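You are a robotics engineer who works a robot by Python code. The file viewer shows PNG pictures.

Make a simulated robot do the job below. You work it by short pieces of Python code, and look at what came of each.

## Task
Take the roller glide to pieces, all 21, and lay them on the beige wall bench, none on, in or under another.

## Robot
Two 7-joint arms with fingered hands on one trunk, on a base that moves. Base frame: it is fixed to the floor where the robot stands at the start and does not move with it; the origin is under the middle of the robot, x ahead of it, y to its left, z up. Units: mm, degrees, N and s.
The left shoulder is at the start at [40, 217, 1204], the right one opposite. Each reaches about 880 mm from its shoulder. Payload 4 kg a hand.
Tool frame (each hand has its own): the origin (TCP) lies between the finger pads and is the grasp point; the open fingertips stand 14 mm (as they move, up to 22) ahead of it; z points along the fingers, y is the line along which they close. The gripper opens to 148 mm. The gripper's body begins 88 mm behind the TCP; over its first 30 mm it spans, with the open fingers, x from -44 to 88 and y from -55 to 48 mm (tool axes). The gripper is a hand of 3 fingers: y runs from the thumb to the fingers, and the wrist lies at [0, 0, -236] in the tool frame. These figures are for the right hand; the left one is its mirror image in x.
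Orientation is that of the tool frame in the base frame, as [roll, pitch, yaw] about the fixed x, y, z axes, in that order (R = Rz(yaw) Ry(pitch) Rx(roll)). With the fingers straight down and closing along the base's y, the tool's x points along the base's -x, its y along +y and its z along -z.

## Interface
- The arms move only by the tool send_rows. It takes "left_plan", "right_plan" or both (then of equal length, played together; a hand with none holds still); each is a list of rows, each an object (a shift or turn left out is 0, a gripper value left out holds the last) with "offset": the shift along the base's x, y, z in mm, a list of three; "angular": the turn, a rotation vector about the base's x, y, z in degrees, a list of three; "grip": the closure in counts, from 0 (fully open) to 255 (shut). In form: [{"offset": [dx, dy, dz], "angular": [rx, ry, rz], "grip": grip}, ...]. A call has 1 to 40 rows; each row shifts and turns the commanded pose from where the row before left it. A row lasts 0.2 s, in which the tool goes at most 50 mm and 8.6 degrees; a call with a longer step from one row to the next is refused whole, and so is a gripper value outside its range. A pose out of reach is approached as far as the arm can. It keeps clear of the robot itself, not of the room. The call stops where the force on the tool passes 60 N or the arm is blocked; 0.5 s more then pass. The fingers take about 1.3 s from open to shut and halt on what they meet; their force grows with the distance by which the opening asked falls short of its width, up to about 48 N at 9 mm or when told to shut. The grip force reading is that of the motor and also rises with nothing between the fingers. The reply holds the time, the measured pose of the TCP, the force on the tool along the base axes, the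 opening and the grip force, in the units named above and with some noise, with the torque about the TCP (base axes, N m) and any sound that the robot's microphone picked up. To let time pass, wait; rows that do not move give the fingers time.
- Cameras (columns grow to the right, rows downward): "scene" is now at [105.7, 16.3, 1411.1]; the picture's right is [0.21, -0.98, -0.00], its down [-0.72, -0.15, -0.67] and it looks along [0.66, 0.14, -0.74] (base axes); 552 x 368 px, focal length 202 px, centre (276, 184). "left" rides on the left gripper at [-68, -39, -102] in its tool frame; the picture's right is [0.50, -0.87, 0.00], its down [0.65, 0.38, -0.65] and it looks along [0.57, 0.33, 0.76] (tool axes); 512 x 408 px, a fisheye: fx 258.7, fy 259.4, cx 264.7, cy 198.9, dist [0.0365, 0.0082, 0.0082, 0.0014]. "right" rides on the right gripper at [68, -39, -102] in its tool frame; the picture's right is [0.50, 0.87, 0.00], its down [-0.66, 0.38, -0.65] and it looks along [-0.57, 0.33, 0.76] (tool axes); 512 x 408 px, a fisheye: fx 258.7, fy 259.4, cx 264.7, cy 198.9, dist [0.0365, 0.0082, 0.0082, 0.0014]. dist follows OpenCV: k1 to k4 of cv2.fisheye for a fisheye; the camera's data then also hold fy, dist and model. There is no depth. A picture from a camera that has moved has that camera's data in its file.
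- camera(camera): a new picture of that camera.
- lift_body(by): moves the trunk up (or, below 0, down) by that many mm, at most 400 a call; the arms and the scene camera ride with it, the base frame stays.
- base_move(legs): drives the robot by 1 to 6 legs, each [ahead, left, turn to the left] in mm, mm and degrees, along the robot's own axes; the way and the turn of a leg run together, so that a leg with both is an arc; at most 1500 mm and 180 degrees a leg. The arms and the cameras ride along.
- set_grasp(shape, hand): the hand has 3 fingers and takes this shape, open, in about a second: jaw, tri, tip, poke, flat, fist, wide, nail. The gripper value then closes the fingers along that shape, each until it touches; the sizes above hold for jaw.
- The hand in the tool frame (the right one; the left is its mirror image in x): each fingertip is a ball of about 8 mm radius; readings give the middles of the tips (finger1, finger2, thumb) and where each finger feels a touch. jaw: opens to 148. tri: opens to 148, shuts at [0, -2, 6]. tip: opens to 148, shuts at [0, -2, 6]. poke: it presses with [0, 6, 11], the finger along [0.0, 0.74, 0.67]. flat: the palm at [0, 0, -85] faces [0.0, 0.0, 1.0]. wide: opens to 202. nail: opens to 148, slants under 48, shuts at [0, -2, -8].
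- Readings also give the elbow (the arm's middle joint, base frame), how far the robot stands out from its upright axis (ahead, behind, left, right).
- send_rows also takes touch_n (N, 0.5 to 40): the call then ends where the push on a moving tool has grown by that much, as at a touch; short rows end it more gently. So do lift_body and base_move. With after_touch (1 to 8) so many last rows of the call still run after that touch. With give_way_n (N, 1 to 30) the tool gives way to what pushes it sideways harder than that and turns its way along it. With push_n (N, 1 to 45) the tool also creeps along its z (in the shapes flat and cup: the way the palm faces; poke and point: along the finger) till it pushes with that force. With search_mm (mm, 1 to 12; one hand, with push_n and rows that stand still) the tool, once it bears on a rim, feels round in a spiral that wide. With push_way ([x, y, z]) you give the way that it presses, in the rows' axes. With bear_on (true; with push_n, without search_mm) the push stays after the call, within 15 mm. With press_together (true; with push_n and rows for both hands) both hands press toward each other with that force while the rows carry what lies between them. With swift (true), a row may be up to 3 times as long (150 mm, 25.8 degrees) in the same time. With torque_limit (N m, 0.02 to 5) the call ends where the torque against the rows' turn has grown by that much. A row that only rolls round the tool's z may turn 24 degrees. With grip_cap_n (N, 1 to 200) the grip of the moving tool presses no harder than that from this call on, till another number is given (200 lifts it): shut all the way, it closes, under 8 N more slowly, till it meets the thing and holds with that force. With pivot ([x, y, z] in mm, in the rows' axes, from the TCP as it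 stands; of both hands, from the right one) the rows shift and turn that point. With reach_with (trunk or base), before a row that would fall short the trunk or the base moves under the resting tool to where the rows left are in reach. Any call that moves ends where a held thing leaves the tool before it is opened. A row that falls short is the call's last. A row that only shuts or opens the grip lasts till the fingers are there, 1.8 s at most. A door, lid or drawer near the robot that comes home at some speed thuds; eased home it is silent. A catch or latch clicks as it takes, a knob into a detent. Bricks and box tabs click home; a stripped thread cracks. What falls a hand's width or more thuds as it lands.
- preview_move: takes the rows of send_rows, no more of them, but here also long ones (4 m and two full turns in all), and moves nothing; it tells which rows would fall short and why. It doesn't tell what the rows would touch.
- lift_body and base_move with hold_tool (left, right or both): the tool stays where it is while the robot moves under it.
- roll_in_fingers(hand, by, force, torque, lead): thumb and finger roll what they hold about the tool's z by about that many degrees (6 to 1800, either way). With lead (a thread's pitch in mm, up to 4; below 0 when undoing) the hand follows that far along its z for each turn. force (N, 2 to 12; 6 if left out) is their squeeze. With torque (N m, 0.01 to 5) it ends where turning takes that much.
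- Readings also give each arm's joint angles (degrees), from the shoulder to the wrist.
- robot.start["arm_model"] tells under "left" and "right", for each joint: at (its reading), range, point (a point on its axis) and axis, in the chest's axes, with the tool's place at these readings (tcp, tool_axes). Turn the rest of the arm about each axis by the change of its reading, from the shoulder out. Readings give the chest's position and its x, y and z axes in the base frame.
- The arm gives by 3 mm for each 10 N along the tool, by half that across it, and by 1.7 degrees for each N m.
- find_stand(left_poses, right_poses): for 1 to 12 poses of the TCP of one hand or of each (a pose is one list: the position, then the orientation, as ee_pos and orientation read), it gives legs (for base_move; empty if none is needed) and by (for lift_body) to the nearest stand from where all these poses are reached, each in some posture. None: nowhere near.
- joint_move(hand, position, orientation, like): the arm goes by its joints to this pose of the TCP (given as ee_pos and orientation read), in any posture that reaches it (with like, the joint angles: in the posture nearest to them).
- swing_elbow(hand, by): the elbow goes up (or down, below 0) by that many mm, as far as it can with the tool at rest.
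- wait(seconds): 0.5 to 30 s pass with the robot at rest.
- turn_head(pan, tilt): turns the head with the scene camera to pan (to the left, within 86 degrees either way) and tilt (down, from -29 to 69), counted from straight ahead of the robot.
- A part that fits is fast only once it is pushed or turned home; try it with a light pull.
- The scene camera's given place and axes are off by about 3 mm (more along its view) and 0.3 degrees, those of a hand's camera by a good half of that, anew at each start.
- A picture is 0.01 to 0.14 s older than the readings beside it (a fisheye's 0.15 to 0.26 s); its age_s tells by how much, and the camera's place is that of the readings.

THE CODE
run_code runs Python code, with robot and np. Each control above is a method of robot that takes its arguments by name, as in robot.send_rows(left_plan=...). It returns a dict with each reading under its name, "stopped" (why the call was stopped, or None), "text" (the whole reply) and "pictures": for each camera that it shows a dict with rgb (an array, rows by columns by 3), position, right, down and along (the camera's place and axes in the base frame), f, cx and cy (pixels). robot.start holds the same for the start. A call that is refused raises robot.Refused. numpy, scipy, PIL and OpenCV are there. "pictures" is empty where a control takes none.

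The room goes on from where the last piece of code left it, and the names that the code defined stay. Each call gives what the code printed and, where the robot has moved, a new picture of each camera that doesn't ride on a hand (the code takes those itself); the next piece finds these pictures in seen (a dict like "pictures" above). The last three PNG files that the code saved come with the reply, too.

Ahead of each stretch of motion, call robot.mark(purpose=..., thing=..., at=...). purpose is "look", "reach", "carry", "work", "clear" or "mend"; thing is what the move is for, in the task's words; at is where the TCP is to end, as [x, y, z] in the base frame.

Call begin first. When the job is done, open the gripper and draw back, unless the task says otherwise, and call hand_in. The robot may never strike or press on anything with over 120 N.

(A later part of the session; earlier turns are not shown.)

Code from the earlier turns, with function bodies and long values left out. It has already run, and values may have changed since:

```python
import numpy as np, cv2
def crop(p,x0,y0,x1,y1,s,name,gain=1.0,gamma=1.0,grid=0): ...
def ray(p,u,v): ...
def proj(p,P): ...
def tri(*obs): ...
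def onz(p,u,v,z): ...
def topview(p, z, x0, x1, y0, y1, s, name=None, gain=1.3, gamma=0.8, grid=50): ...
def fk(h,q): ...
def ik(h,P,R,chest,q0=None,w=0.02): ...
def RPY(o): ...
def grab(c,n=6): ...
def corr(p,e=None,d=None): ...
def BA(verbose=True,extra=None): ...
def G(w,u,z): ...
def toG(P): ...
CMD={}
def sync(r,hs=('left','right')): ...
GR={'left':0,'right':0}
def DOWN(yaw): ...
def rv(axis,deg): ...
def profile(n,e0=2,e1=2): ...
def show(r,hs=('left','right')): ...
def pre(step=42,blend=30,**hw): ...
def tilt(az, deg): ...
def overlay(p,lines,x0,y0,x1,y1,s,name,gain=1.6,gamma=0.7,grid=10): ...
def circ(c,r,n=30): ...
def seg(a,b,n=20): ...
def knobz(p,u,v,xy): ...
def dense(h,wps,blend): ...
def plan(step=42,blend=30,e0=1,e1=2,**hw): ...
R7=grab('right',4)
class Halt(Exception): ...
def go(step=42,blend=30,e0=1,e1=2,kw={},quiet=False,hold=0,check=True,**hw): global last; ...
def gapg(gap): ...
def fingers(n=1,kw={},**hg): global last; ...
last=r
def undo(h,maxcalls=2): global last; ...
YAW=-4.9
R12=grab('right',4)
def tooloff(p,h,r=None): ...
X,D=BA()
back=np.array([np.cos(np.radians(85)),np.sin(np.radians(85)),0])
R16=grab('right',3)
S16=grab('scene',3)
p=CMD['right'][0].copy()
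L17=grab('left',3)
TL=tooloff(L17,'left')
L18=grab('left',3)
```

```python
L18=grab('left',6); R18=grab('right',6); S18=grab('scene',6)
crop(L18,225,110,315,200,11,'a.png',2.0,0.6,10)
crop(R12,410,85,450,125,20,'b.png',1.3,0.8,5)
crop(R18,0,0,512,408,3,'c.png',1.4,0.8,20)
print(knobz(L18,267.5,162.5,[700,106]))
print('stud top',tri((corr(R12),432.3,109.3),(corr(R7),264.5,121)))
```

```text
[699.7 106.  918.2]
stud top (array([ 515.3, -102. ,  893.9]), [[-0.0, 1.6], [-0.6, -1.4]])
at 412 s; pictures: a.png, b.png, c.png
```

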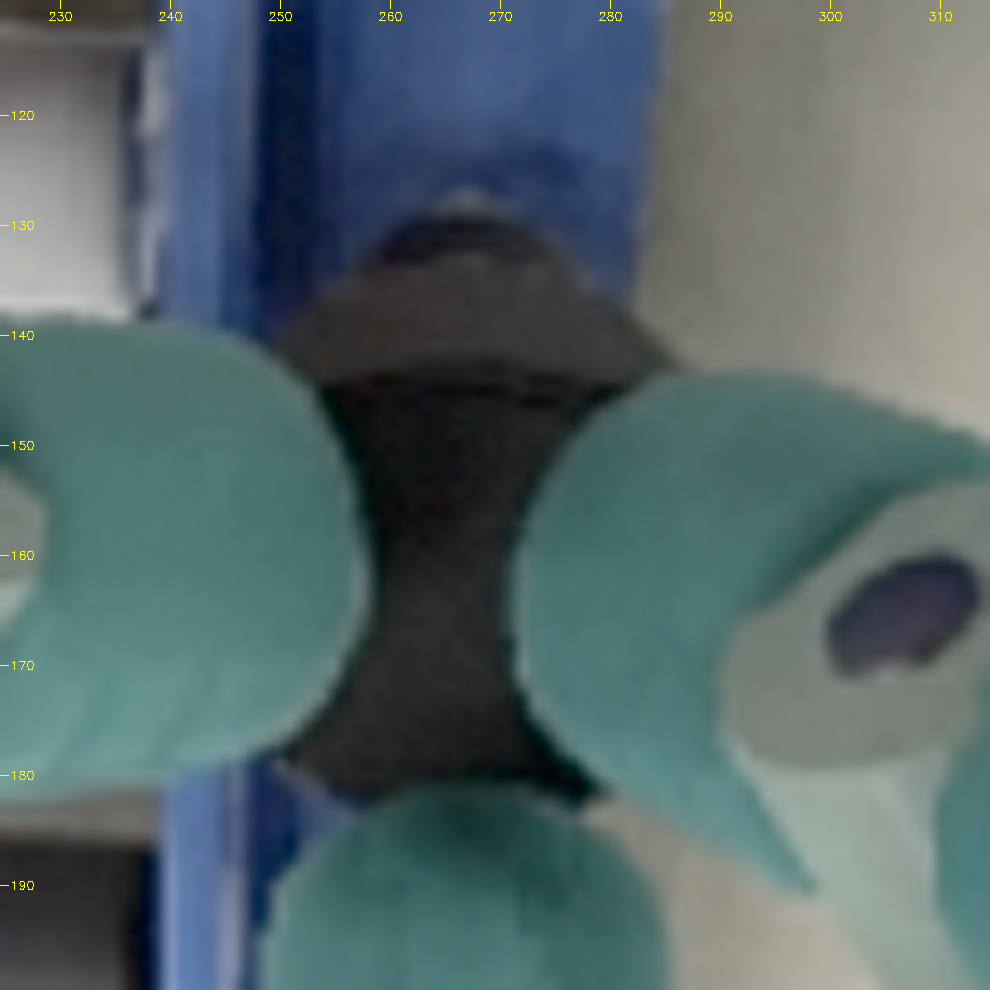

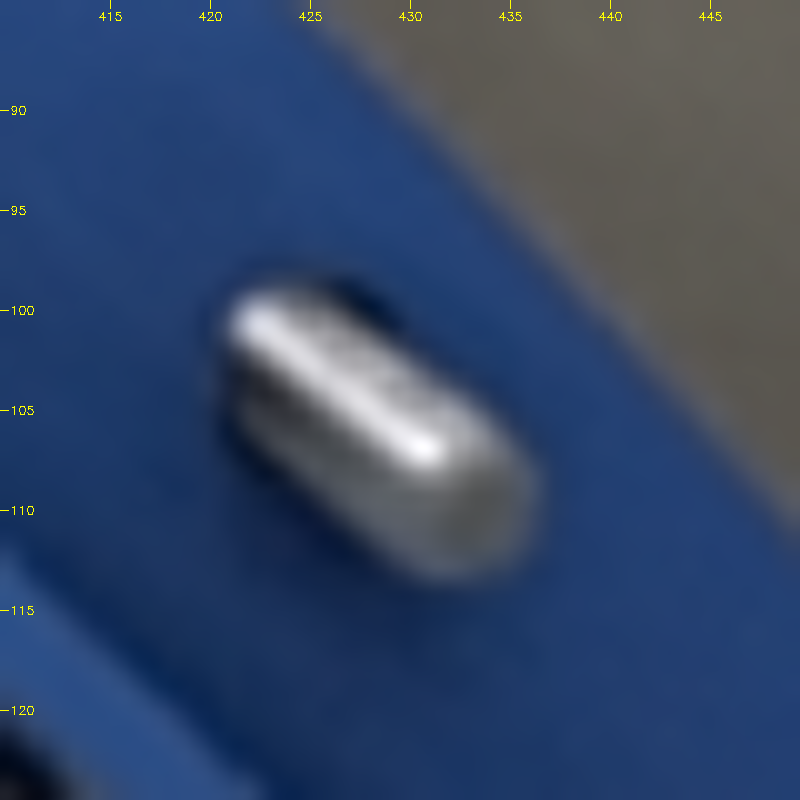

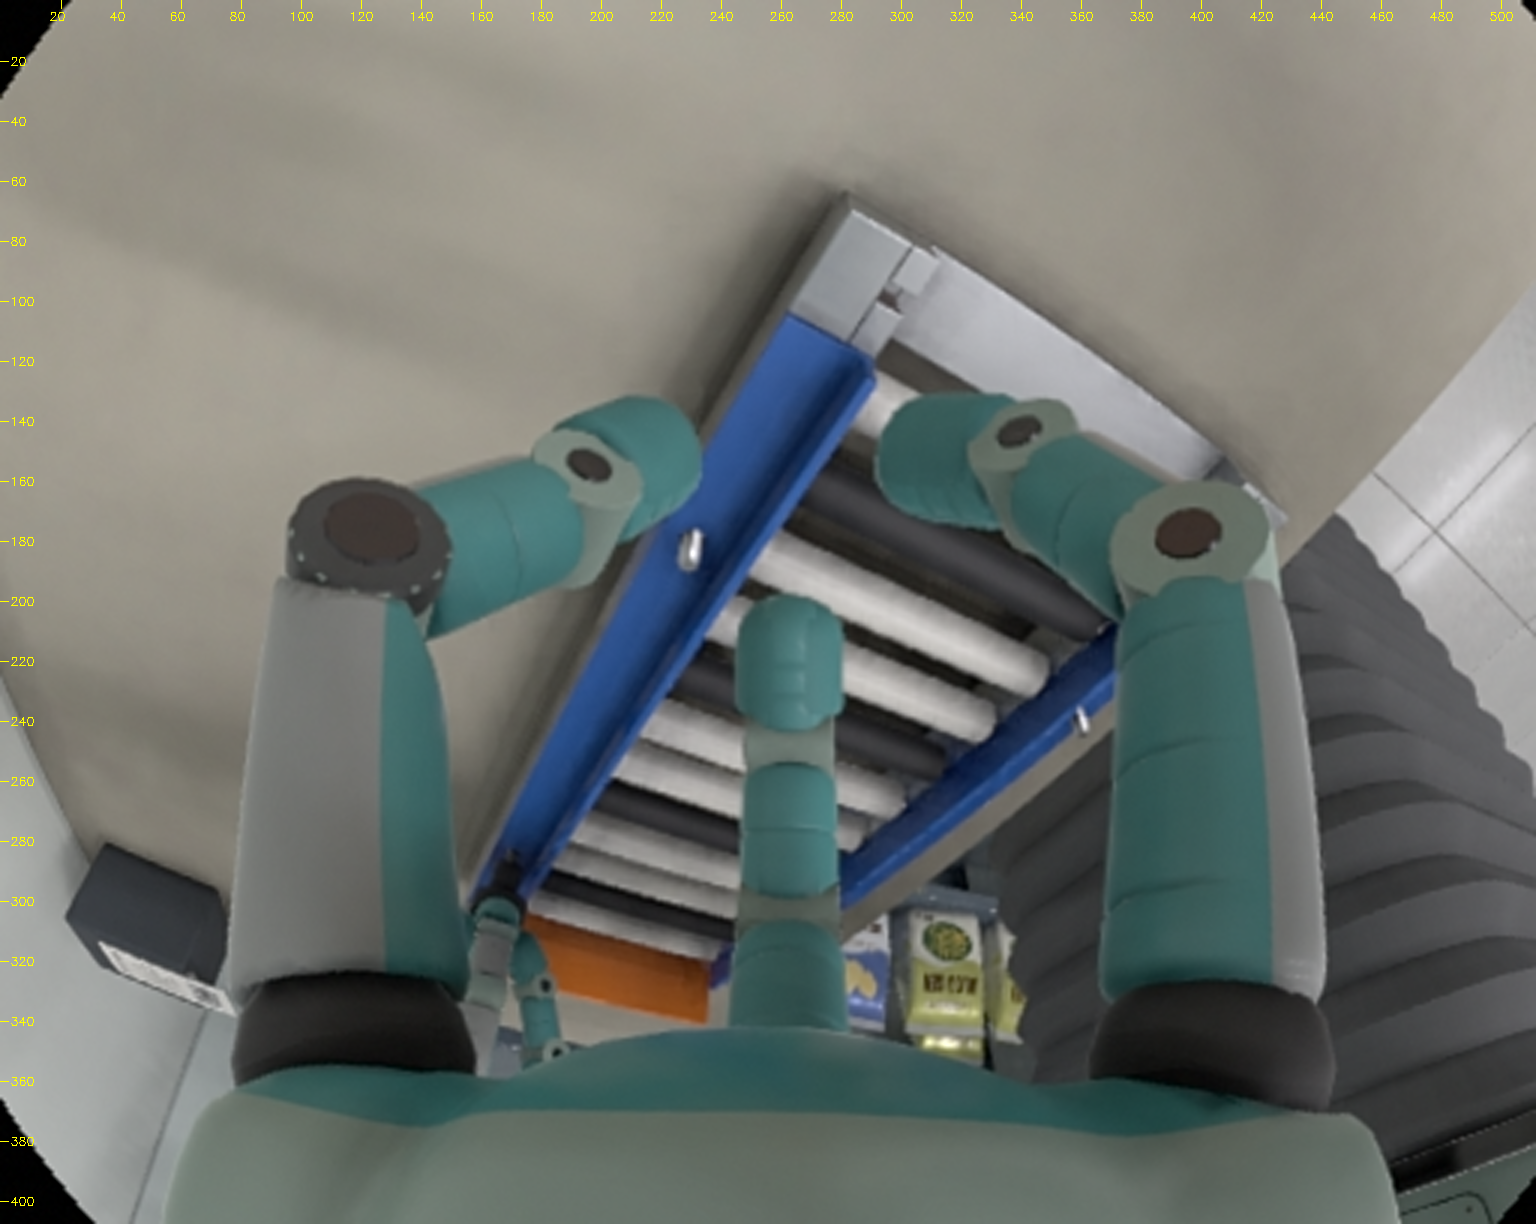

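```python
robot.mark(purpose="mend",thing="knob of the far rail, left",at=[700,106,919])
r=fingers(left=gapg(38))
p=CMD['left'][0].copy()
r=go(step=7,left=[([p[0]-0.7,p[1]+0.3,919],DOWN(-61.6))])
L19=grab('left',3)
crop(L19,160,70,370,270,4,'a.png',1.6,0.7,10)
```

```text
t 413.1 stopped: None
  left [701.2, 105.4, 935.9] [179.1, 0.7, -61.6] F [-0.3, -0.9, 0.0] M [0.0, -0.02, 0.01] gap 37.8 gf 0.1 q [92.1, 26.2, -98.2, 94.6, -118.8, 99.9, 65.8]
     tips [[-23.4, 12.9, 6.2], [22.4, 13.0, 6.2], [-0.7, -27.1, 5.8]] err [ 0.   0.  -0.1]
   > left_mean force: [0.0, -0.08, -0.21]
   > right_mean force: [0.2, -0.11, 0.09]
   > left joints allow a turn about the tool's z of: [240.0, -130.0]
t 414.2 stopped: None
  left [701.6, 106.4, 918.7] [179.8, 0.4, -61.6] F [-0.4, 0.1, 0.4] M [-0.01, 0.02, 0.01] gap 38.0 gf 0.1 q [90.3, 26.4, -98.6, 95.1, -120.5, 98.1, 67.2]
     tips [[-23.4, 12.9, 6.2], [22.4, 13.0, 6.2], [-0.7, -27.1, 5.8]] err [ 1.1  0.7 -0.3]
   > left joints allow a turn about the tool's z of: [240.0, -130.0]
at 414 s; pictures: scene, a.png
```

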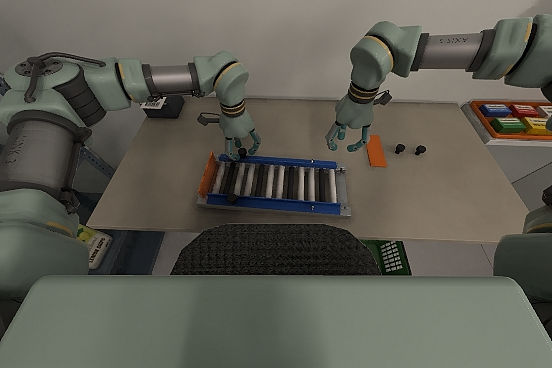

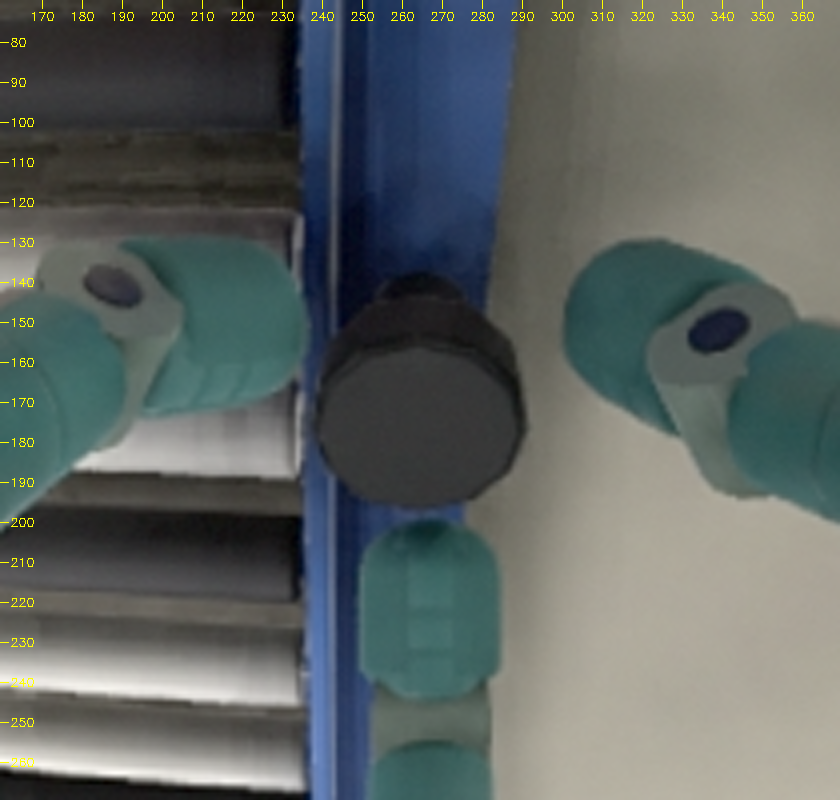

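```python
p=CMD['left'][0]+np.array(L19['right'])*(-1.4)+[0,0,-3]
r=go(step=7,e0=0,e1=0,left=[(p,DOWN(-61.6))])
robot.mark(purpose="work",thing="knob of the far rail, left",at=[700,106,921])
r=robot.roll_in_fingers(hand='left',by=-540,lead=-1.0); last=r; sync(r,('left',)); GR['left']=None
show(r,('left',))
L20=grab('left',3)
crop(L20,160,70,370,270,4,'a.png',1.6,0.7,10)
```

```text
t 414.9 stopped: None
  left [699.1, 108.4, 916.0] [179.8, 0.3, -61.6] F [0.8, -0.1, -0.3] M [0.0, 0.0, 0.0] gap 38.0 gf 0.1 q [90.0, 26.5, -98.7, 95.5, -120.7, 97.9, 67.6]
     tips [[-23.4, 12.9, 6.2], [22.4, 13.0, 6.2], [-0.7, -27.1, 5.8]] err [-0.   2.7 -0. ]
   > left joints allow a turn about the tool's z of: [240.0, -130.0]
t 423.0 stopped: it has come off its thread and is still held
  left [700.8, 107.3, 922.7] [179.8, 0.0, 48.4] F [0.0, -0.5, -0.2] M [-0.02, -0.01, 0.02] gap 23.2 gf 6.8 q [80.0, 26.8, -82.5, 95.8, -136.8, 114.5, 168.7]
     tips [[-16.0, 8.6, 5.3], [15.2, 8.6, 6.1], [0.2, -20.4, 6.4]] err [0. 0. 0.]
   > left_touch: [[-11.6, 5.8, 6.2], [11.7, 5.1, 6.7], [0.4, -14.6, 5.4]]
   > fingers rolled: -110.0
   > strokes: 2
   > stopped: it has come off its thread and is still held
at 423 s; pictures: scene, a.png
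```

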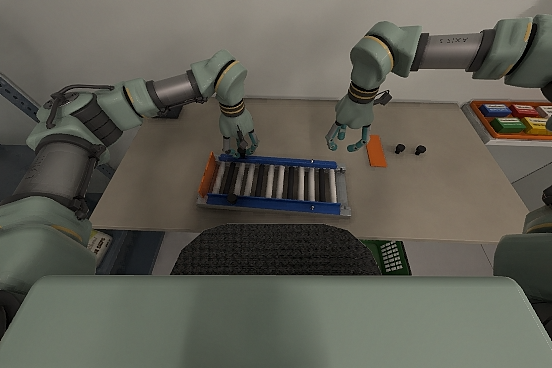

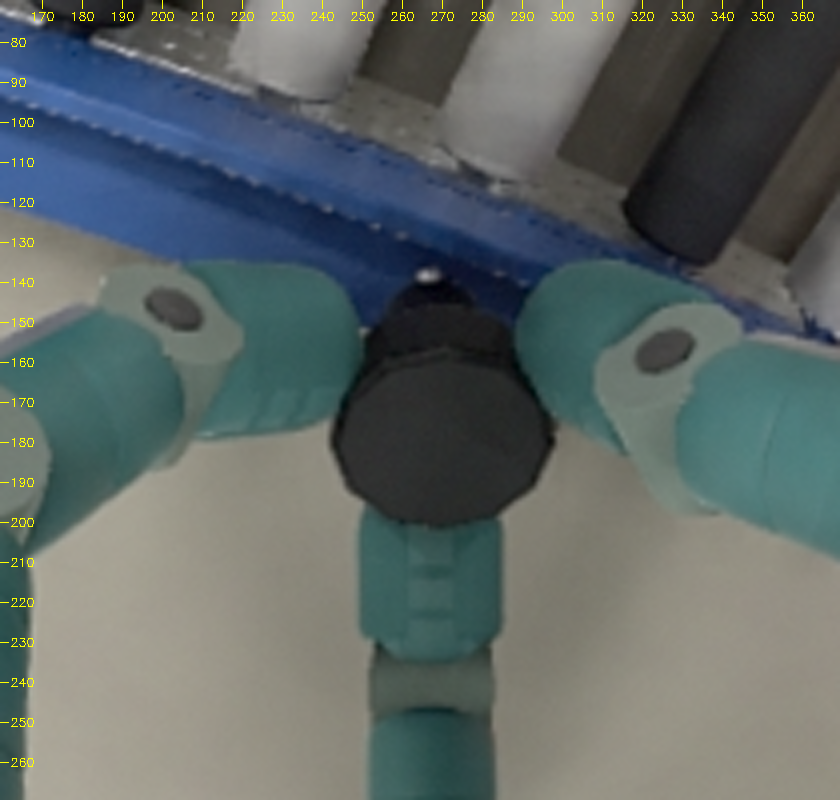

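```python
P=np.array([795,430,0.]); p=CMD['left'][0].copy()
robot.mark(purpose="carry",thing="knob of the far rail, left",at=[795,430,881])
r=go(left=[(p+[0,0,25],DOWN(47)),(p+[10,35,52],DOWN(25)),([775,350,965],DOWN(-45)),(P+[0,0,930],DOWN(-70)),(P+[0,0,892],DOWN(-75))],kw=dict(grip_cap_n=10),blend=40,e0=3)
r=go(step=3,e0=0,e1=0,left=[(P+[0,0,874],)],kw=dict(touch_n=2))
L21=grab('left',3)
crop(L21,160,70,370,270,4,'b.png',1.6,0.7,10)
```

```text
t 428.1 stopped: None
  left [794.2, 429.5, 890.2] [-179.9, 0.0, -74.8] F [-0.1, -0.2, 0.1] M [0.03, -0.01, 0.0] gap 24.2 gf 7.2 q [87.6, 43.4, -101.8, 53.5, -111.2, 93.0, -2.8]
     tips [[-17.0, 8.9, 6.0], [15.2, 8.6, 6.1], [0.2, -20.4, 6.4]] err [-0.8 -0.5 -1.8]
   > left_touch: [[-12.2, 5.5, 6.3], [10.4, 5.6, 5.7], [-0.4, -14.8, 6.5]]
   > left joints allow a turn about the tool's z of: [170.0, -180.0]
t 429.8 stopped: stopped in row 6 (left hand): the force on the tool changed by as much as was asked; the commanded pose now lies on the row's line, as far along as the tool got
  left [796.0, 429.1, 877.9] [-179.9, 0.0, -74.8] F [0.3, -0.1, 0.5] M [0.05, 0.01, -0.01] gap 24.6 gf 7.9 q [86.2, 42.7, -101.5, 52.3, -110.9, 91.7, -2.8]
     tips [[-15.8, 8.9, 4.8], [15.2, 8.8, 6.2], [0.5, -20.1, 5.2]] err [0. 0. 0.]
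   > left_touch: [[-12.4, 6.4, 6.4], [10.5, 5.6, 4.7], [-0.2, -15.3, 5.1]]
   > left joints allow a turn about the tool's z of: [170.0, -180.0]
   > stopped in row 6 (left hand): the force on the tool changed by as much as was asked; the commanded pose now lies on the row's line, as far along as the tool got
at 430 s; pictures: scene, b.png
```

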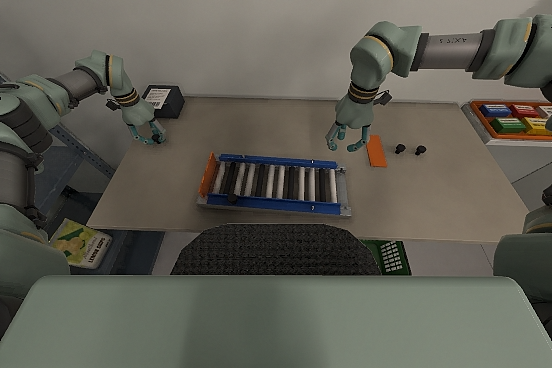

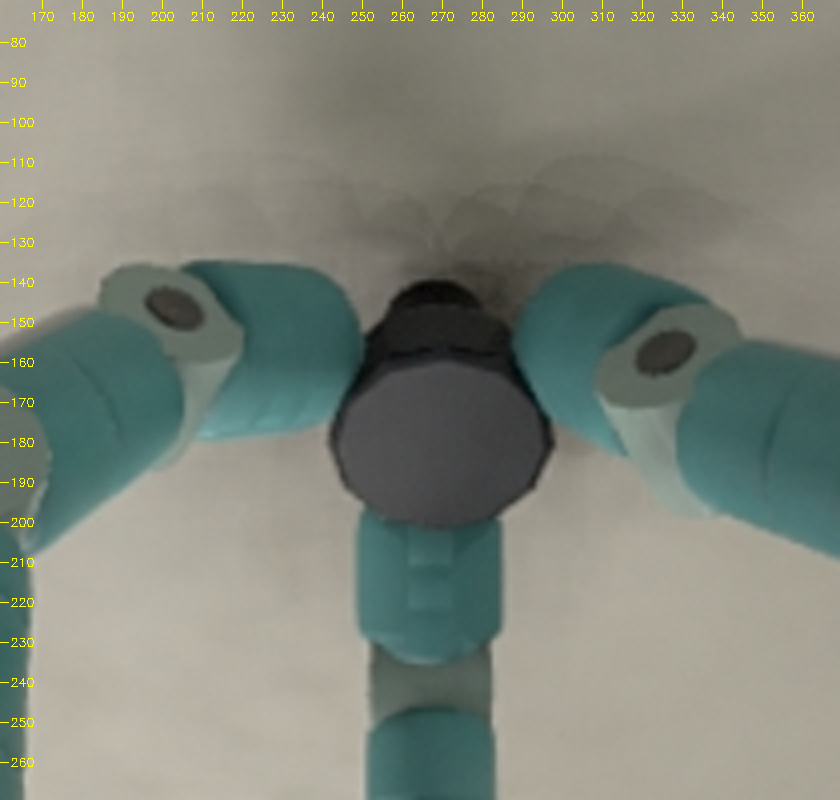

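```python
robot.mark(purpose="clear",thing="knob of the far rail, left",at=[796,429,930])
r=fingers(n=2,left=184)
p=CMD['left'][0].copy(); kn=X['kNL']; sync(last,('right',))
T=G(69.5,1.8,899)
robot.mark(purpose="reach",thing="far rail, and the near rail's left knob",at=T.round().tolist())
r=go(left=[(p+[0,0,48],DOWN(-82)),([690,300,970],DOWN(-130)),([kn[0]+8,kn[1]+10,965],DOWN(-195)),([kn[0],kn[1],940],DOWN(-205))],
     right=[(T+[0,-30,65],DOWN(270+YAW)),(T+[0,0,30],DOWN(270+YAW),gapg(26))],blend=30)
R22=grab('right',4); L22=grab('left',4)
overlay(R22,[seg(G(66.5,-187.5,897.7),G(66.5,190.8,897.7),60)],60,0,460,400,3,'a.png',gain=1.3,gamma=0.8,grid=20)
overlay(L22,[circ([kn[0],kn[1],913.2],13),circ([kn[0],kn[1],901.2],13)],160,70,370,270,4,'b.png')
```

```text
t 431.3 stopped: None
  left [795.6, 429.3, 877.8] [-179.9, 0.0, -74.8] F [0.5, 0.4, -0.1] M [-0.03, -0.03, 0.0] gap 40.8 gf 0.1 q [86.2, 42.8, -101.5, 52.3, -110.9, 91.7, -2.8]
     tips [[-24.2, 13.9, 5.6], [25.2, 14.2, 6.3], [-0.1, -28.9, 6.6]] err [-0.4  0.2 -0.1]
   > left_mean force: [-0.11, -0.11, 0.31]
   > right_mean force: [-0.04, 0.02, -0.12]
   > left joints allow a turn about the tool's z of: [170.0, -180.0]
t 436.0 stopped: None
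  left [533.6, 122.3, 942.7] [179.9, 0.0, 154.7] F [-0.1, -0.6, 0.2] M [-0.02, -0.01, 0.01] gap 41.5 gf 0.0 q [99.1, 33.2, -106.0, 134.4, -119.9, 91.9, -42.1]
     tips [[-24.2, 13.9, 5.6], [25.2, 14.2, 6.3], [-0.1, -28.9, 6.6]] err [-1.8  1.6  2.7]
  right [676.4, -4.7, 927.7] [180.0, -0.1, -95.0] F [0.7, 0.2, -0.1] M [-0.01, -0.05, 0.0] gap 25.3 gf 0.0 q [96.4, 11.8, -105.8, 92.2, -110.9, 89.8, 57.5]
     tips [[18.4, 11.5, 5.6], [-18.0, 11.5, 5.8], [0.7, -20.9, 6.1]] err [-2.  -0.9 -1.3]
   > left joints allow a turn about the tool's z of: [140.0, -250.0]
   > right joints allow a turn about the tool's z of: [140.0, -230.0]
at 436 s; pictures: scene, a.png, b.png
```

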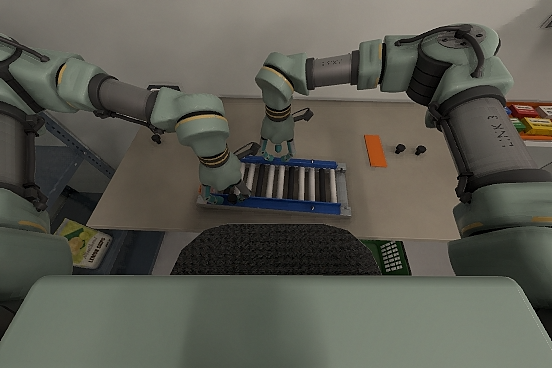

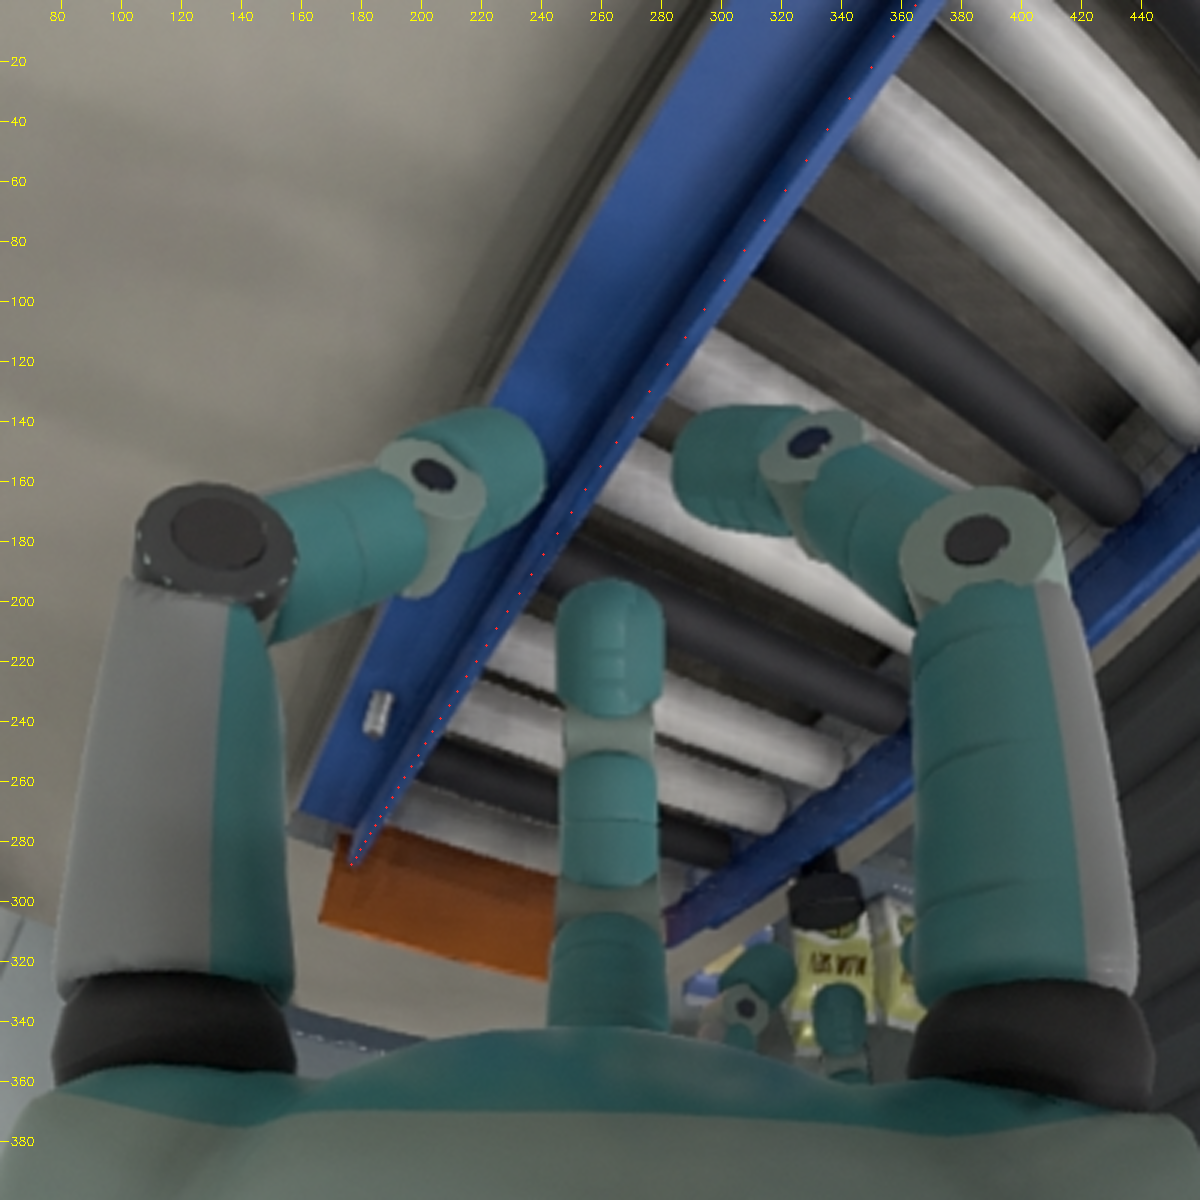

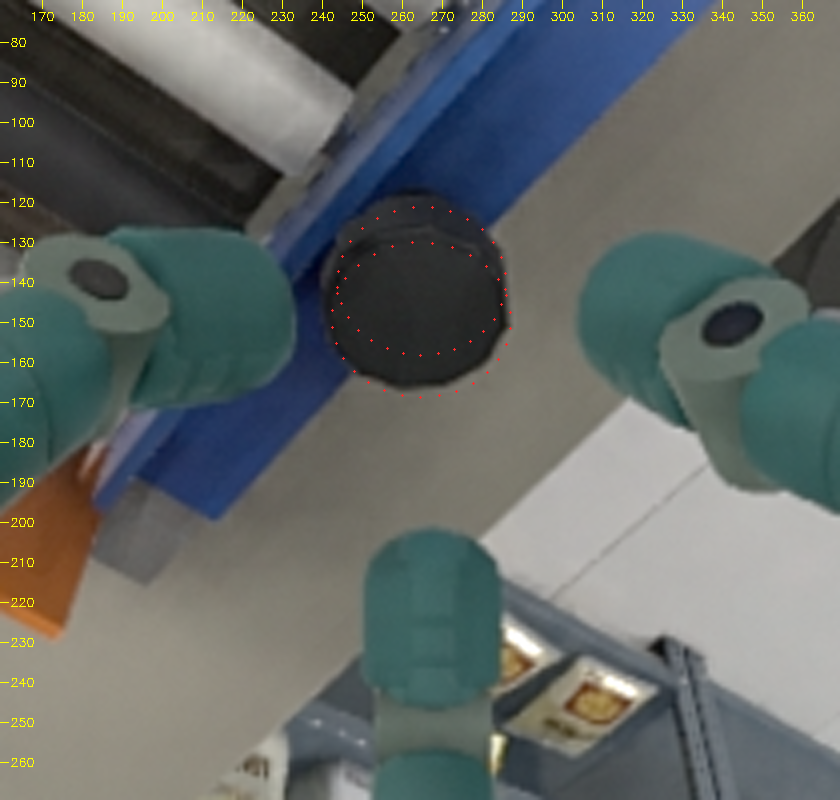

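```python
c=onz(corr(L22),263.3,146.3,913.2); print(c)
sync(last)
T=G(63.8,1.8,899)
r=go(step=9,right=[(T,DOWN(270+YAW))],left=[([c[0],c[1],915],DOWN(-205))])
r=fingers(right=255,kw=dict(grip_cap_n=30))
R23=grab('right',3)
robot.mark(purpose="carry",thing="far rail",at=G(175,1.8,870).round().tolist())
r=go(step=5,e0=1,e1=0,right=[(T+[0,0,28],)],kw=dict(touch_n=10))
R24=grab('right',3); S24=grab('scene',3)
crop(R23,60,0,460,400,2.5,'a.png',1.3,0.8,20)
crop(R24,60,0,460,400,2.5,'b.png',1.3,0.8,20)
crop(S24,190,120,370,230,7,'c.png',1.3,0.8,10)
```

```text
[537.7 119.  913.2]
t 437.6 stopped: None
  right [672.5, -3.1, 901.6] [179.8, -0.1, -94.6] F [0.1, 0.3, -0.2] M [-0.01, -0.01, -0.01] gap 25.3 gf 0.0 q [93.6, 11.3, -106.9, 92.2, -112.8, 87.8, 58.7]
     tips [[18.4, 11.5, 5.6], [-18.0, 11.5, 5.8], [0.7, -20.9, 6.1]] err [-0.2  0.3  2.6]
  left [538.3, 117.9, 913.5] [180.0, -0.1, 155.2] F [-0.8, -0.4, -0.3] M [-0.02, 0.0, 0.01] gap 41.5 gf 0.1 q [95.5, 32.2, -108.3, 132.7, -124.0, 90.2, -40.7]
     tips [[-24.2, 13.9, 5.6], [25.2, 14.2, 6.3], [-0.1, -28.9, 6.6]] err [ 0.6 -1.1 -1.5]
   > left joints allow a turn about the tool's z of: [150.0, -250.0]
   > right joints allow a turn about the tool's z of: [140.0, -230.0]
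t 439.0 stopped: None
  right [672.8, -3.3, 901.4] [179.8, -0.1, -94.6] F [-0.3, 0.7, -0.1] M [-0.02, -0.01, 0.02] gap 3.5 gf 29.6 q [93.6, 11.4, -106.9, 92.1, -112.8, 87.7, 58.7]
     tips [[3.7, 4.0, 5.2], [-5.2, 4.3, 4.0], [-0.4, -8.9, 5.0]] err [0.1 0.1 2.4]
   > left_mean force: [-0.05, -0.22, 0.03]
   > right_mean force: [-0.17, 0.01, 0.35]
   > right_touch: [-, -, [-0.1, -4.7, 5.2]]
   > right joints allow a turn about the tool's z of: [140.0, -230.0]
t 440.9 stopped: None
  right [673.3, -3.2, 929.2] [179.8, -0.1, -94.6] F [0.1, 0.0, -1.3] M [0.0, 0.02, 0.01] gap 3.1 gf 30.3 q [96.5, 11.7, -105.7, 93.0, -110.9, 89.9, 57.7]
     tips [[3.7, 4.0, 5.2], [-6.1, 3.8, 3.9], [-0.4, -8.9, 5.0]] err [0.6 0.2 2.2]
   > right_touch: [-, -, [0.0, -4.8, 4.3]]
   > right joints allow a turn about the tool's z of: [140.0, -230.0]
at 441 s; pictures: scene, a.png, b.png, c.png
```

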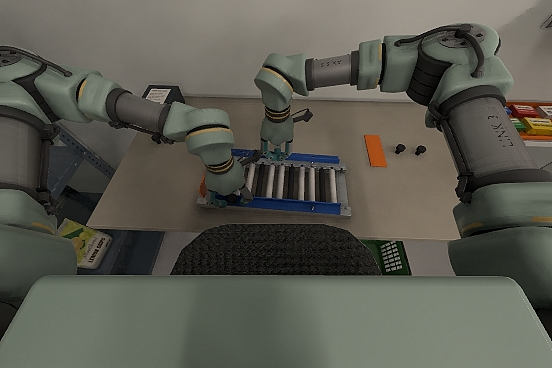

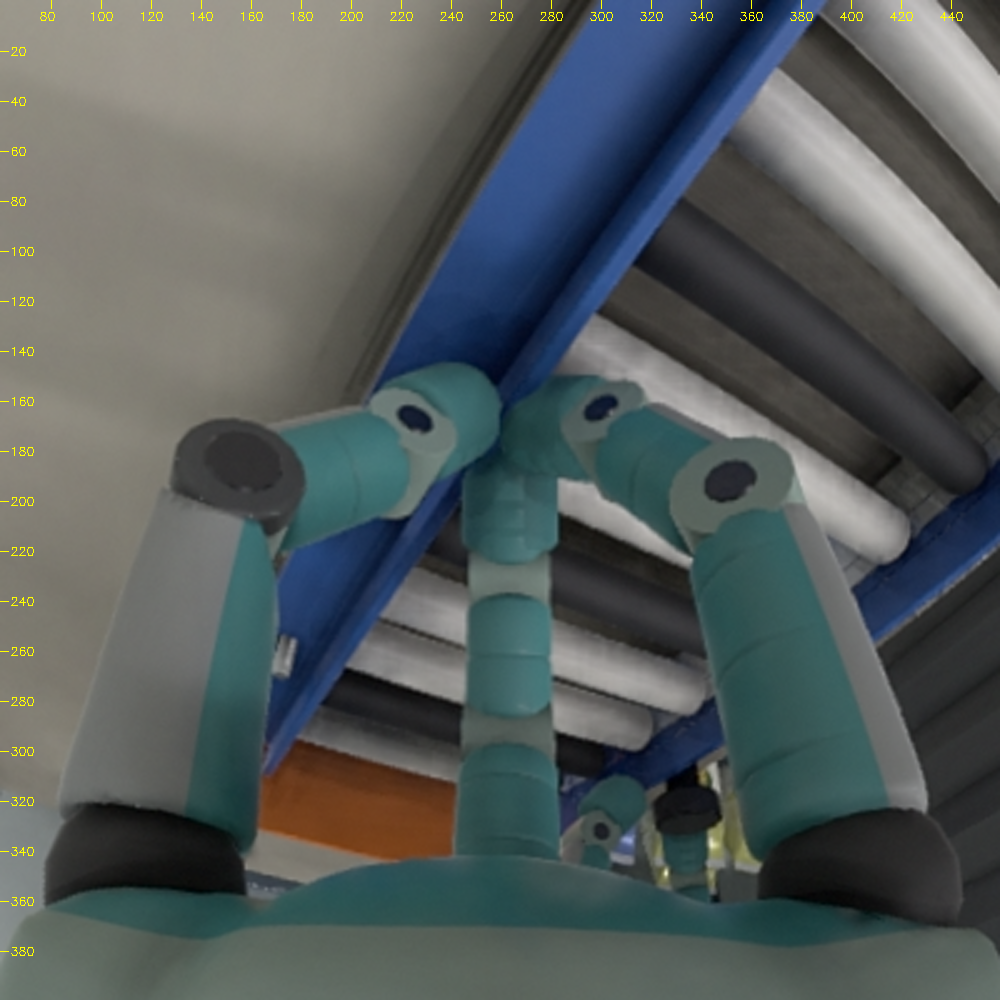

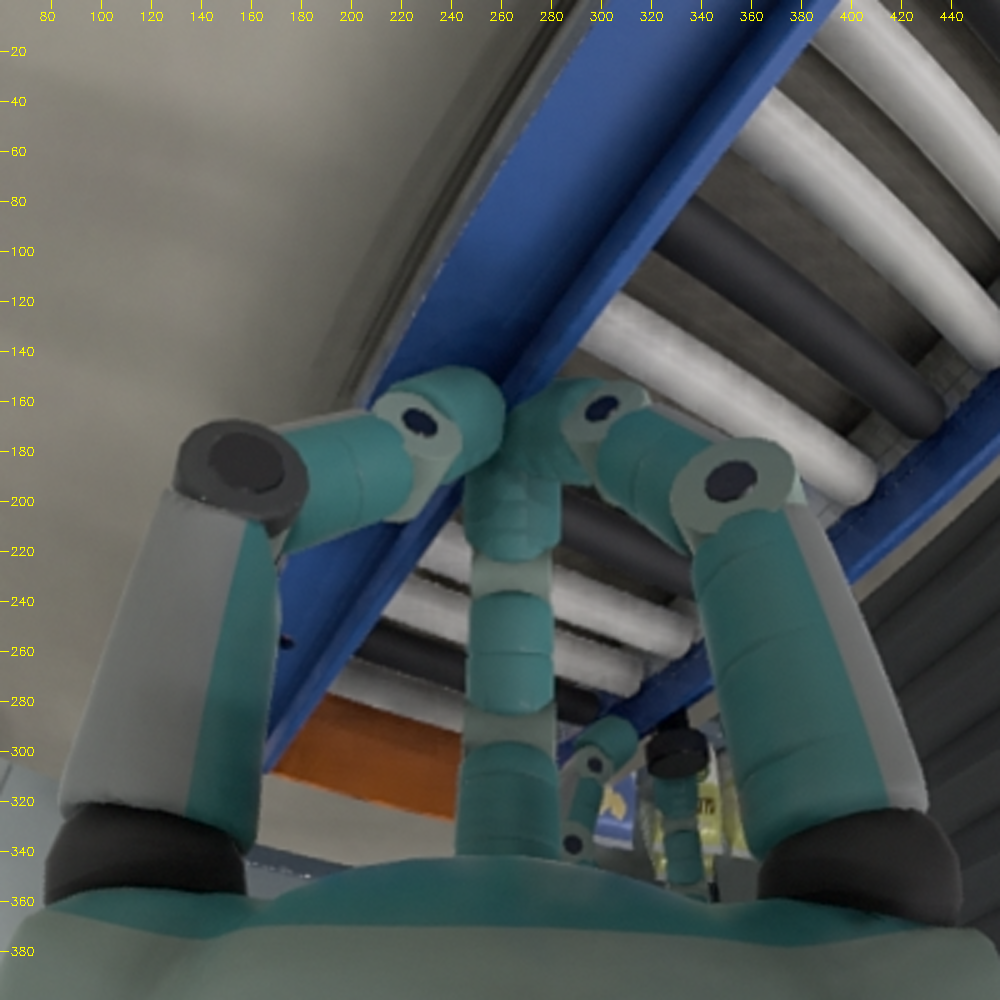

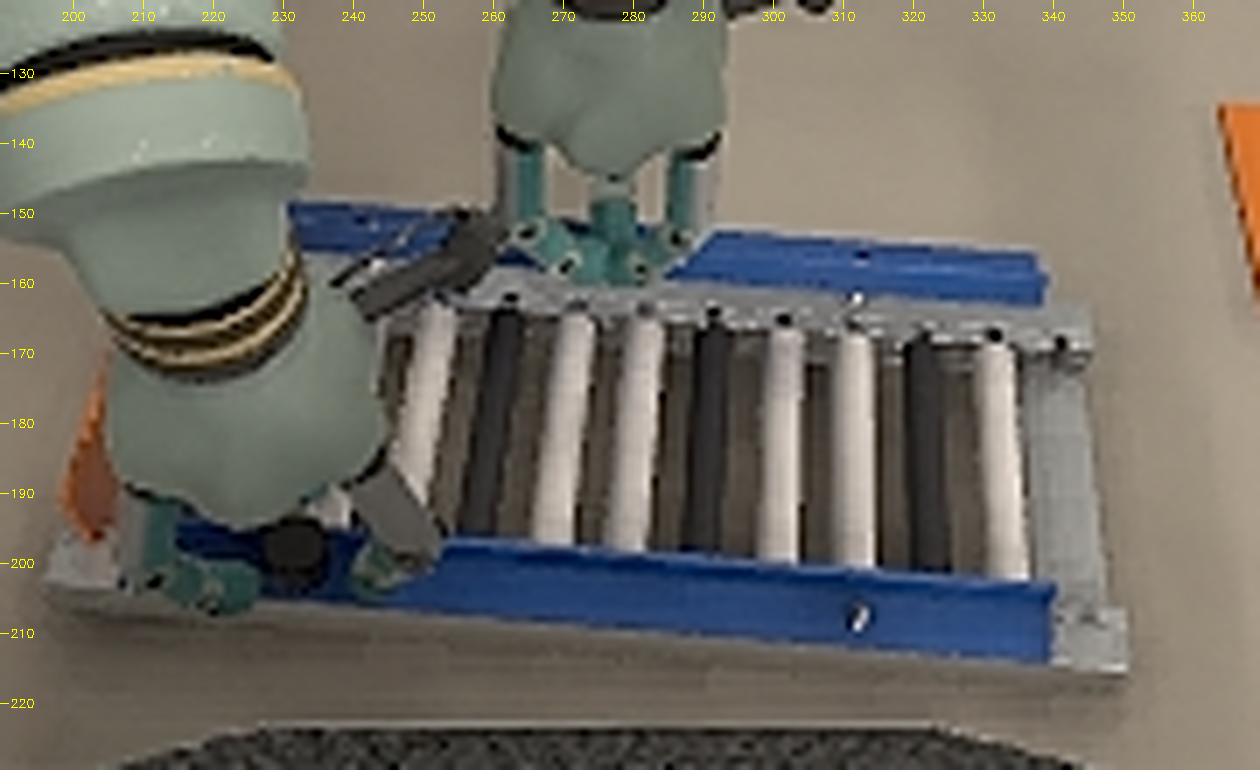

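```python
P=G(192,1.8,0)
r=go(step=25,right=[(G(120,1.8,928),),(G(185,1.8,915),),(P+[0,0,880],)],blend=30,e0=2,e1=3)
r=go(step=3,e0=0,e1=0,right=[(P+[0,0,864],)],kw=dict(touch_n=3))
R25=grab('right',3)
crop(R25,60,0,460,400,2.5,'a.png',1.3,0.8,20)
print(robot.preview_move(right_plan=[{}],left_plan=[{}])['text'])
```

```text
t 443.2 stopped: None
  right [801.9, -14.2, 881.6] [179.8, -0.2, -94.6] F [-0.3, 0.2, -0.4] M [0.0, 0.05, 0.01] gap 3.1 gf 29.5 q [89.2, 0.9, -108.9, 50.4, -104.8, 89.4, 26.3]
     tips [[3.7, 4.0, 5.2], [-6.1, 3.8, 3.9], [-0.4, -8.9, 5.0]] err [1.4 0.1 1.6]
   > right_touch: [-, -, [-0.3, -4.9, 4.6]]
   > right joints allow a turn about the tool's z of: [150.0, -190.0]
t 444.9 stopped: stopped in row 6 (right hand): the force on the tool changed by as much as was asked; the commanded pose now lies on the row's line, as far along as the tool got
  right [801.5, -14.1, 873.6] [179.8, -0.2, -94.6] F [-0.1, -0.6, -1.0] M [0.0, 0.0, 0.01] gap 3.1 gf 29.8 q [88.2, 0.6, -109.0, 49.4, -105.0, 88.5, 26.1]
     tips [[3.7, 4.0, 5.2], [-6.1, 3.8, 3.9], [-0.4, -8.9, 5.0]] err [0. 0. 0.]
   > right_touch: [-, -, [0.1, -5.1, 4.7]]
   > right joints allow a turn about the tool's z of: [150.0, -190.0]
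   > stopped in row 6 (right hand): the force on the tool changed by as much as was asked; the commanded pose now lies on the row's line, as far along as the tool got
every row is in reach
left fingertips at the last pose, as now bent (base frame): [[565.0, 121.0, 907.0], [521.0, 141.0, 907.0], [525.0, 92.0, 907.0]]
right fingertips at the last pose, as now bent (base frame): [[797.0, -18.0, 866.0], [797.0, -9.0, 867.0], [810.0, -15.0, 866.0]]
at 445 s; pictures: scene, a.png
```

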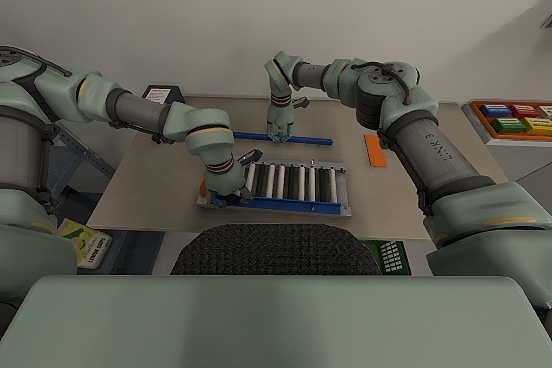

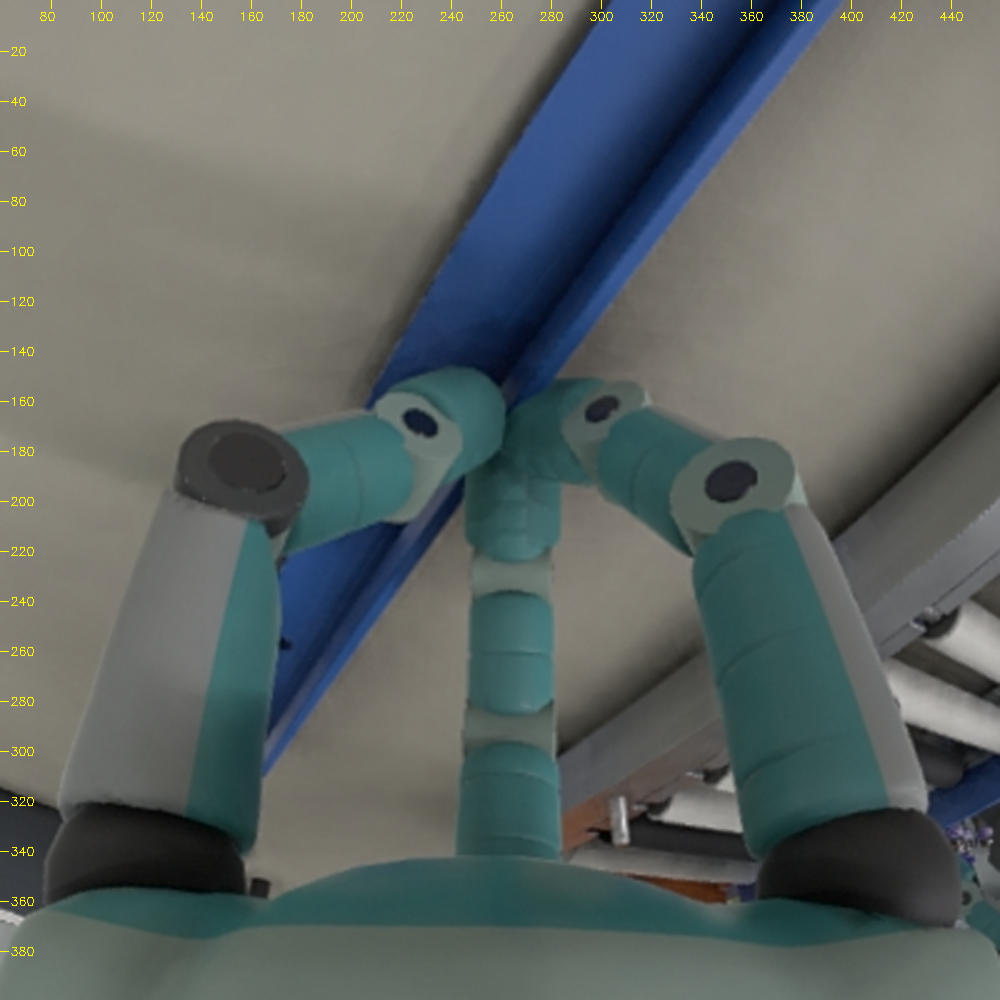

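```python
import re,ast
def resync(hs=('left','right')):
    t=robot.preview_move(**{h+'_plan':[{}] for h in hs})['text']
    for h in hs:
        m=re.search(h+r' fingertips[^:]*: (\[\[.*?\]\])',t); tb=np.array(ast.literal_eval(m.group(1)))
        R=RPY(last[h+'_orientation']); tt=np.array(last[h+'_fingertips'])
        CMD[h]=[(tb-tt@R.T).mean(0),R]
        print(h,'cmd',CMD[h][0].round(1),'meas',last[h+'_ee_pos'])
resync()
robot.mark(purpose="clear",thing="far rail",at=[800,-14,915])
r=fingers(right=gapg(22))
p=CMD['right'][0].copy()
robot.mark(purpose="reach",thing="near rail",at=G(-72,1.8,899).round().tolist())
r=go(right=[(p+[0,0,45],),([700,-70,965],),([560,-120,965],DOWN(270+YAW),gapg(26))],blend=40,e0=2)
L26=grab('left',3)
crop(L26,160,70,370,270,4,'a.png',1.6,0.7,10)
```

```text
left cmd [537.4 118.1 913.2] meas [538.6, 118.1, 913.4]
right cmd [800.9 -14.9 871. ] meas [801.5, -14.1, 873.6]
t 446.1 stopped: None
  right [802.1, -13.3, 871.5] [179.8, -0.1, -94.6] F [0.8, -0.3, 0.3] M [-0.02, -0.03, 0.01] gap 23.3 gf 0.1 q [88.1, 0.6, -109.0, 49.4, -105.0, 88.5, 26.2]
     tips [[16.2, 9.5, 6.1], [-15.3, 8.4, 5.9], [0.1, -18.7, 4.7]] err [1.2 1.6 0.5]
   > left_mean force: [-0.05, -0.08, 0.03]
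   > right_mean force: [0.04, 0.1, 0.21]
   > right joints allow a turn about the tool's z of: [150.0, -190.0]
t 449.4 stopped: None
  right [560.9, -120.5, 965.2] [-179.9, 0.2, -95.0] F [-0.3, 0.5, -0.8] M [0.0, 0.02, 0.0] gap 26.4 gf 0.0 q [102.5, 33.1, -105.2, 128.8, -114.6, 91.9, 71.8]
     tips [[18.2, 11.6, 5.6], [-17.9, 9.6, 6.2], [-0.1, -20.4, 6.1]] err [ 0.9 -0.5  0.2]
   > right joints allow a turn about the tool's z of: [140.0, -250.0]
at 449 s; pictures: scene, a.png
```

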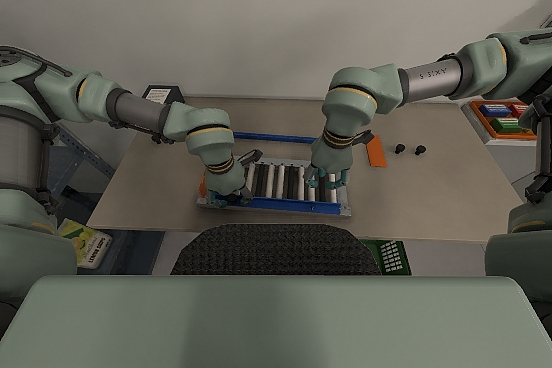

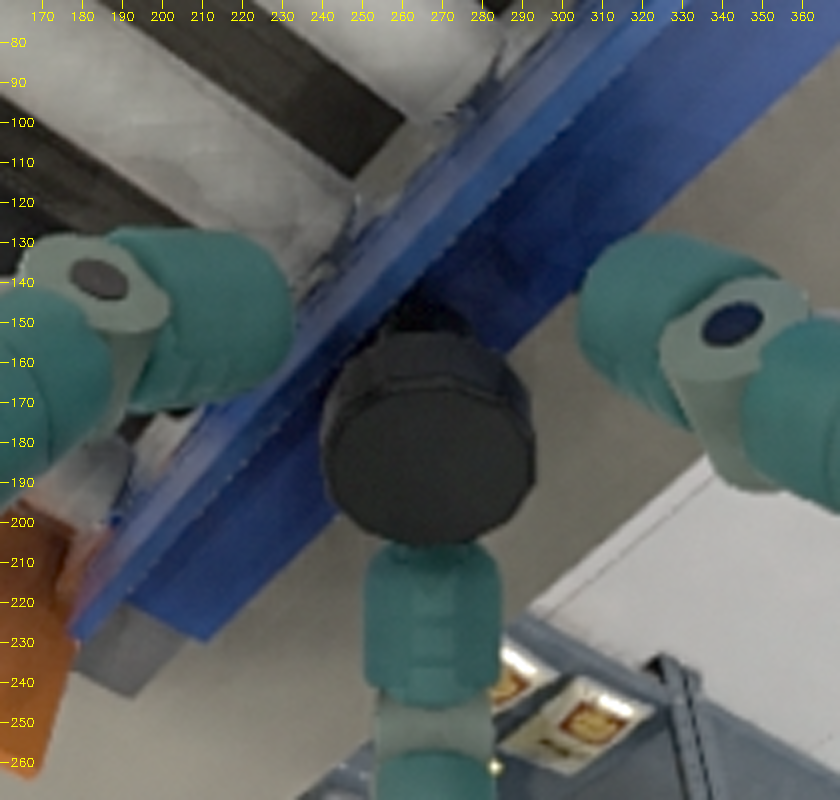

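```python
c=onz(corr(L26),266.7,185.7,913.2); m=np.array(last['left_ee_pos']); print(c,m,X['kNL'])
d=np.array([c[0]-m[0],c[1]-m[1],0.8])
robot.mark(purpose="work",thing="knob of the near rail, left",at=[536,120,921])
r=go(step=7,e0=0,e1=0,left=[(CMD['left'][0]+d,)])
r=robot.roll_in_fingers(hand='left',by=-1800,lead=-1.0); last=r; sync(r,('left',)); GR['left']=None
show(r,('left',))
L27=grab('left',3)
crop(L27,160,70,370,270,4,'a.png',1.6,0.7,10)
```

```text
[537.4 118.8 913.2] [536.7 118.1 913.1] [535.37824702 120.73228878 907.3679295 ]
t 449.9 stopped: None
  left [538.7, 118.8, 912.8] [180.0, -0.1, 155.2] F [-0.1, 0.0, 0.4] M [0.01, 0.0, -0.02] gap 41.5 gf 0.0 q [95.7, 32.4, -108.2, 132.5, -123.7, 90.2, -41.1]
     tips [[-24.2, 13.9, 5.6], [25.2, 14.2, 6.3], [-0.1, -28.9, 6.6]] err [ 0.6 -0.  -1.2]
   > left joints allow a turn about the tool's z of: [140.0, -250.0]
t 513.2 stopped: None
  left [535.5, 120.3, 916.9] [179.7, 0.6, 25.7] F [0.6, 0.3, -0.4] M [-0.02, 0.05, -0.01] gap 30.7 gf 0.0 q [65.5, 33.0, -70.8, 133.0, -153.0, 136.2, 159.3]
     tips [[-18.9, 10.7, 5.3], [19.0, 11.4, 5.9], [0.1, -22.2, 4.9]] err [0. 0. 0.]
   > left_mean force: [-0.2, -0.07, 0.12]
   > right_mean force: [0.11, 0.04, -0.1]
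   > fingers rolled: -950.0
   > strokes: 6
at 513 s; pictures: scene, a.png
```

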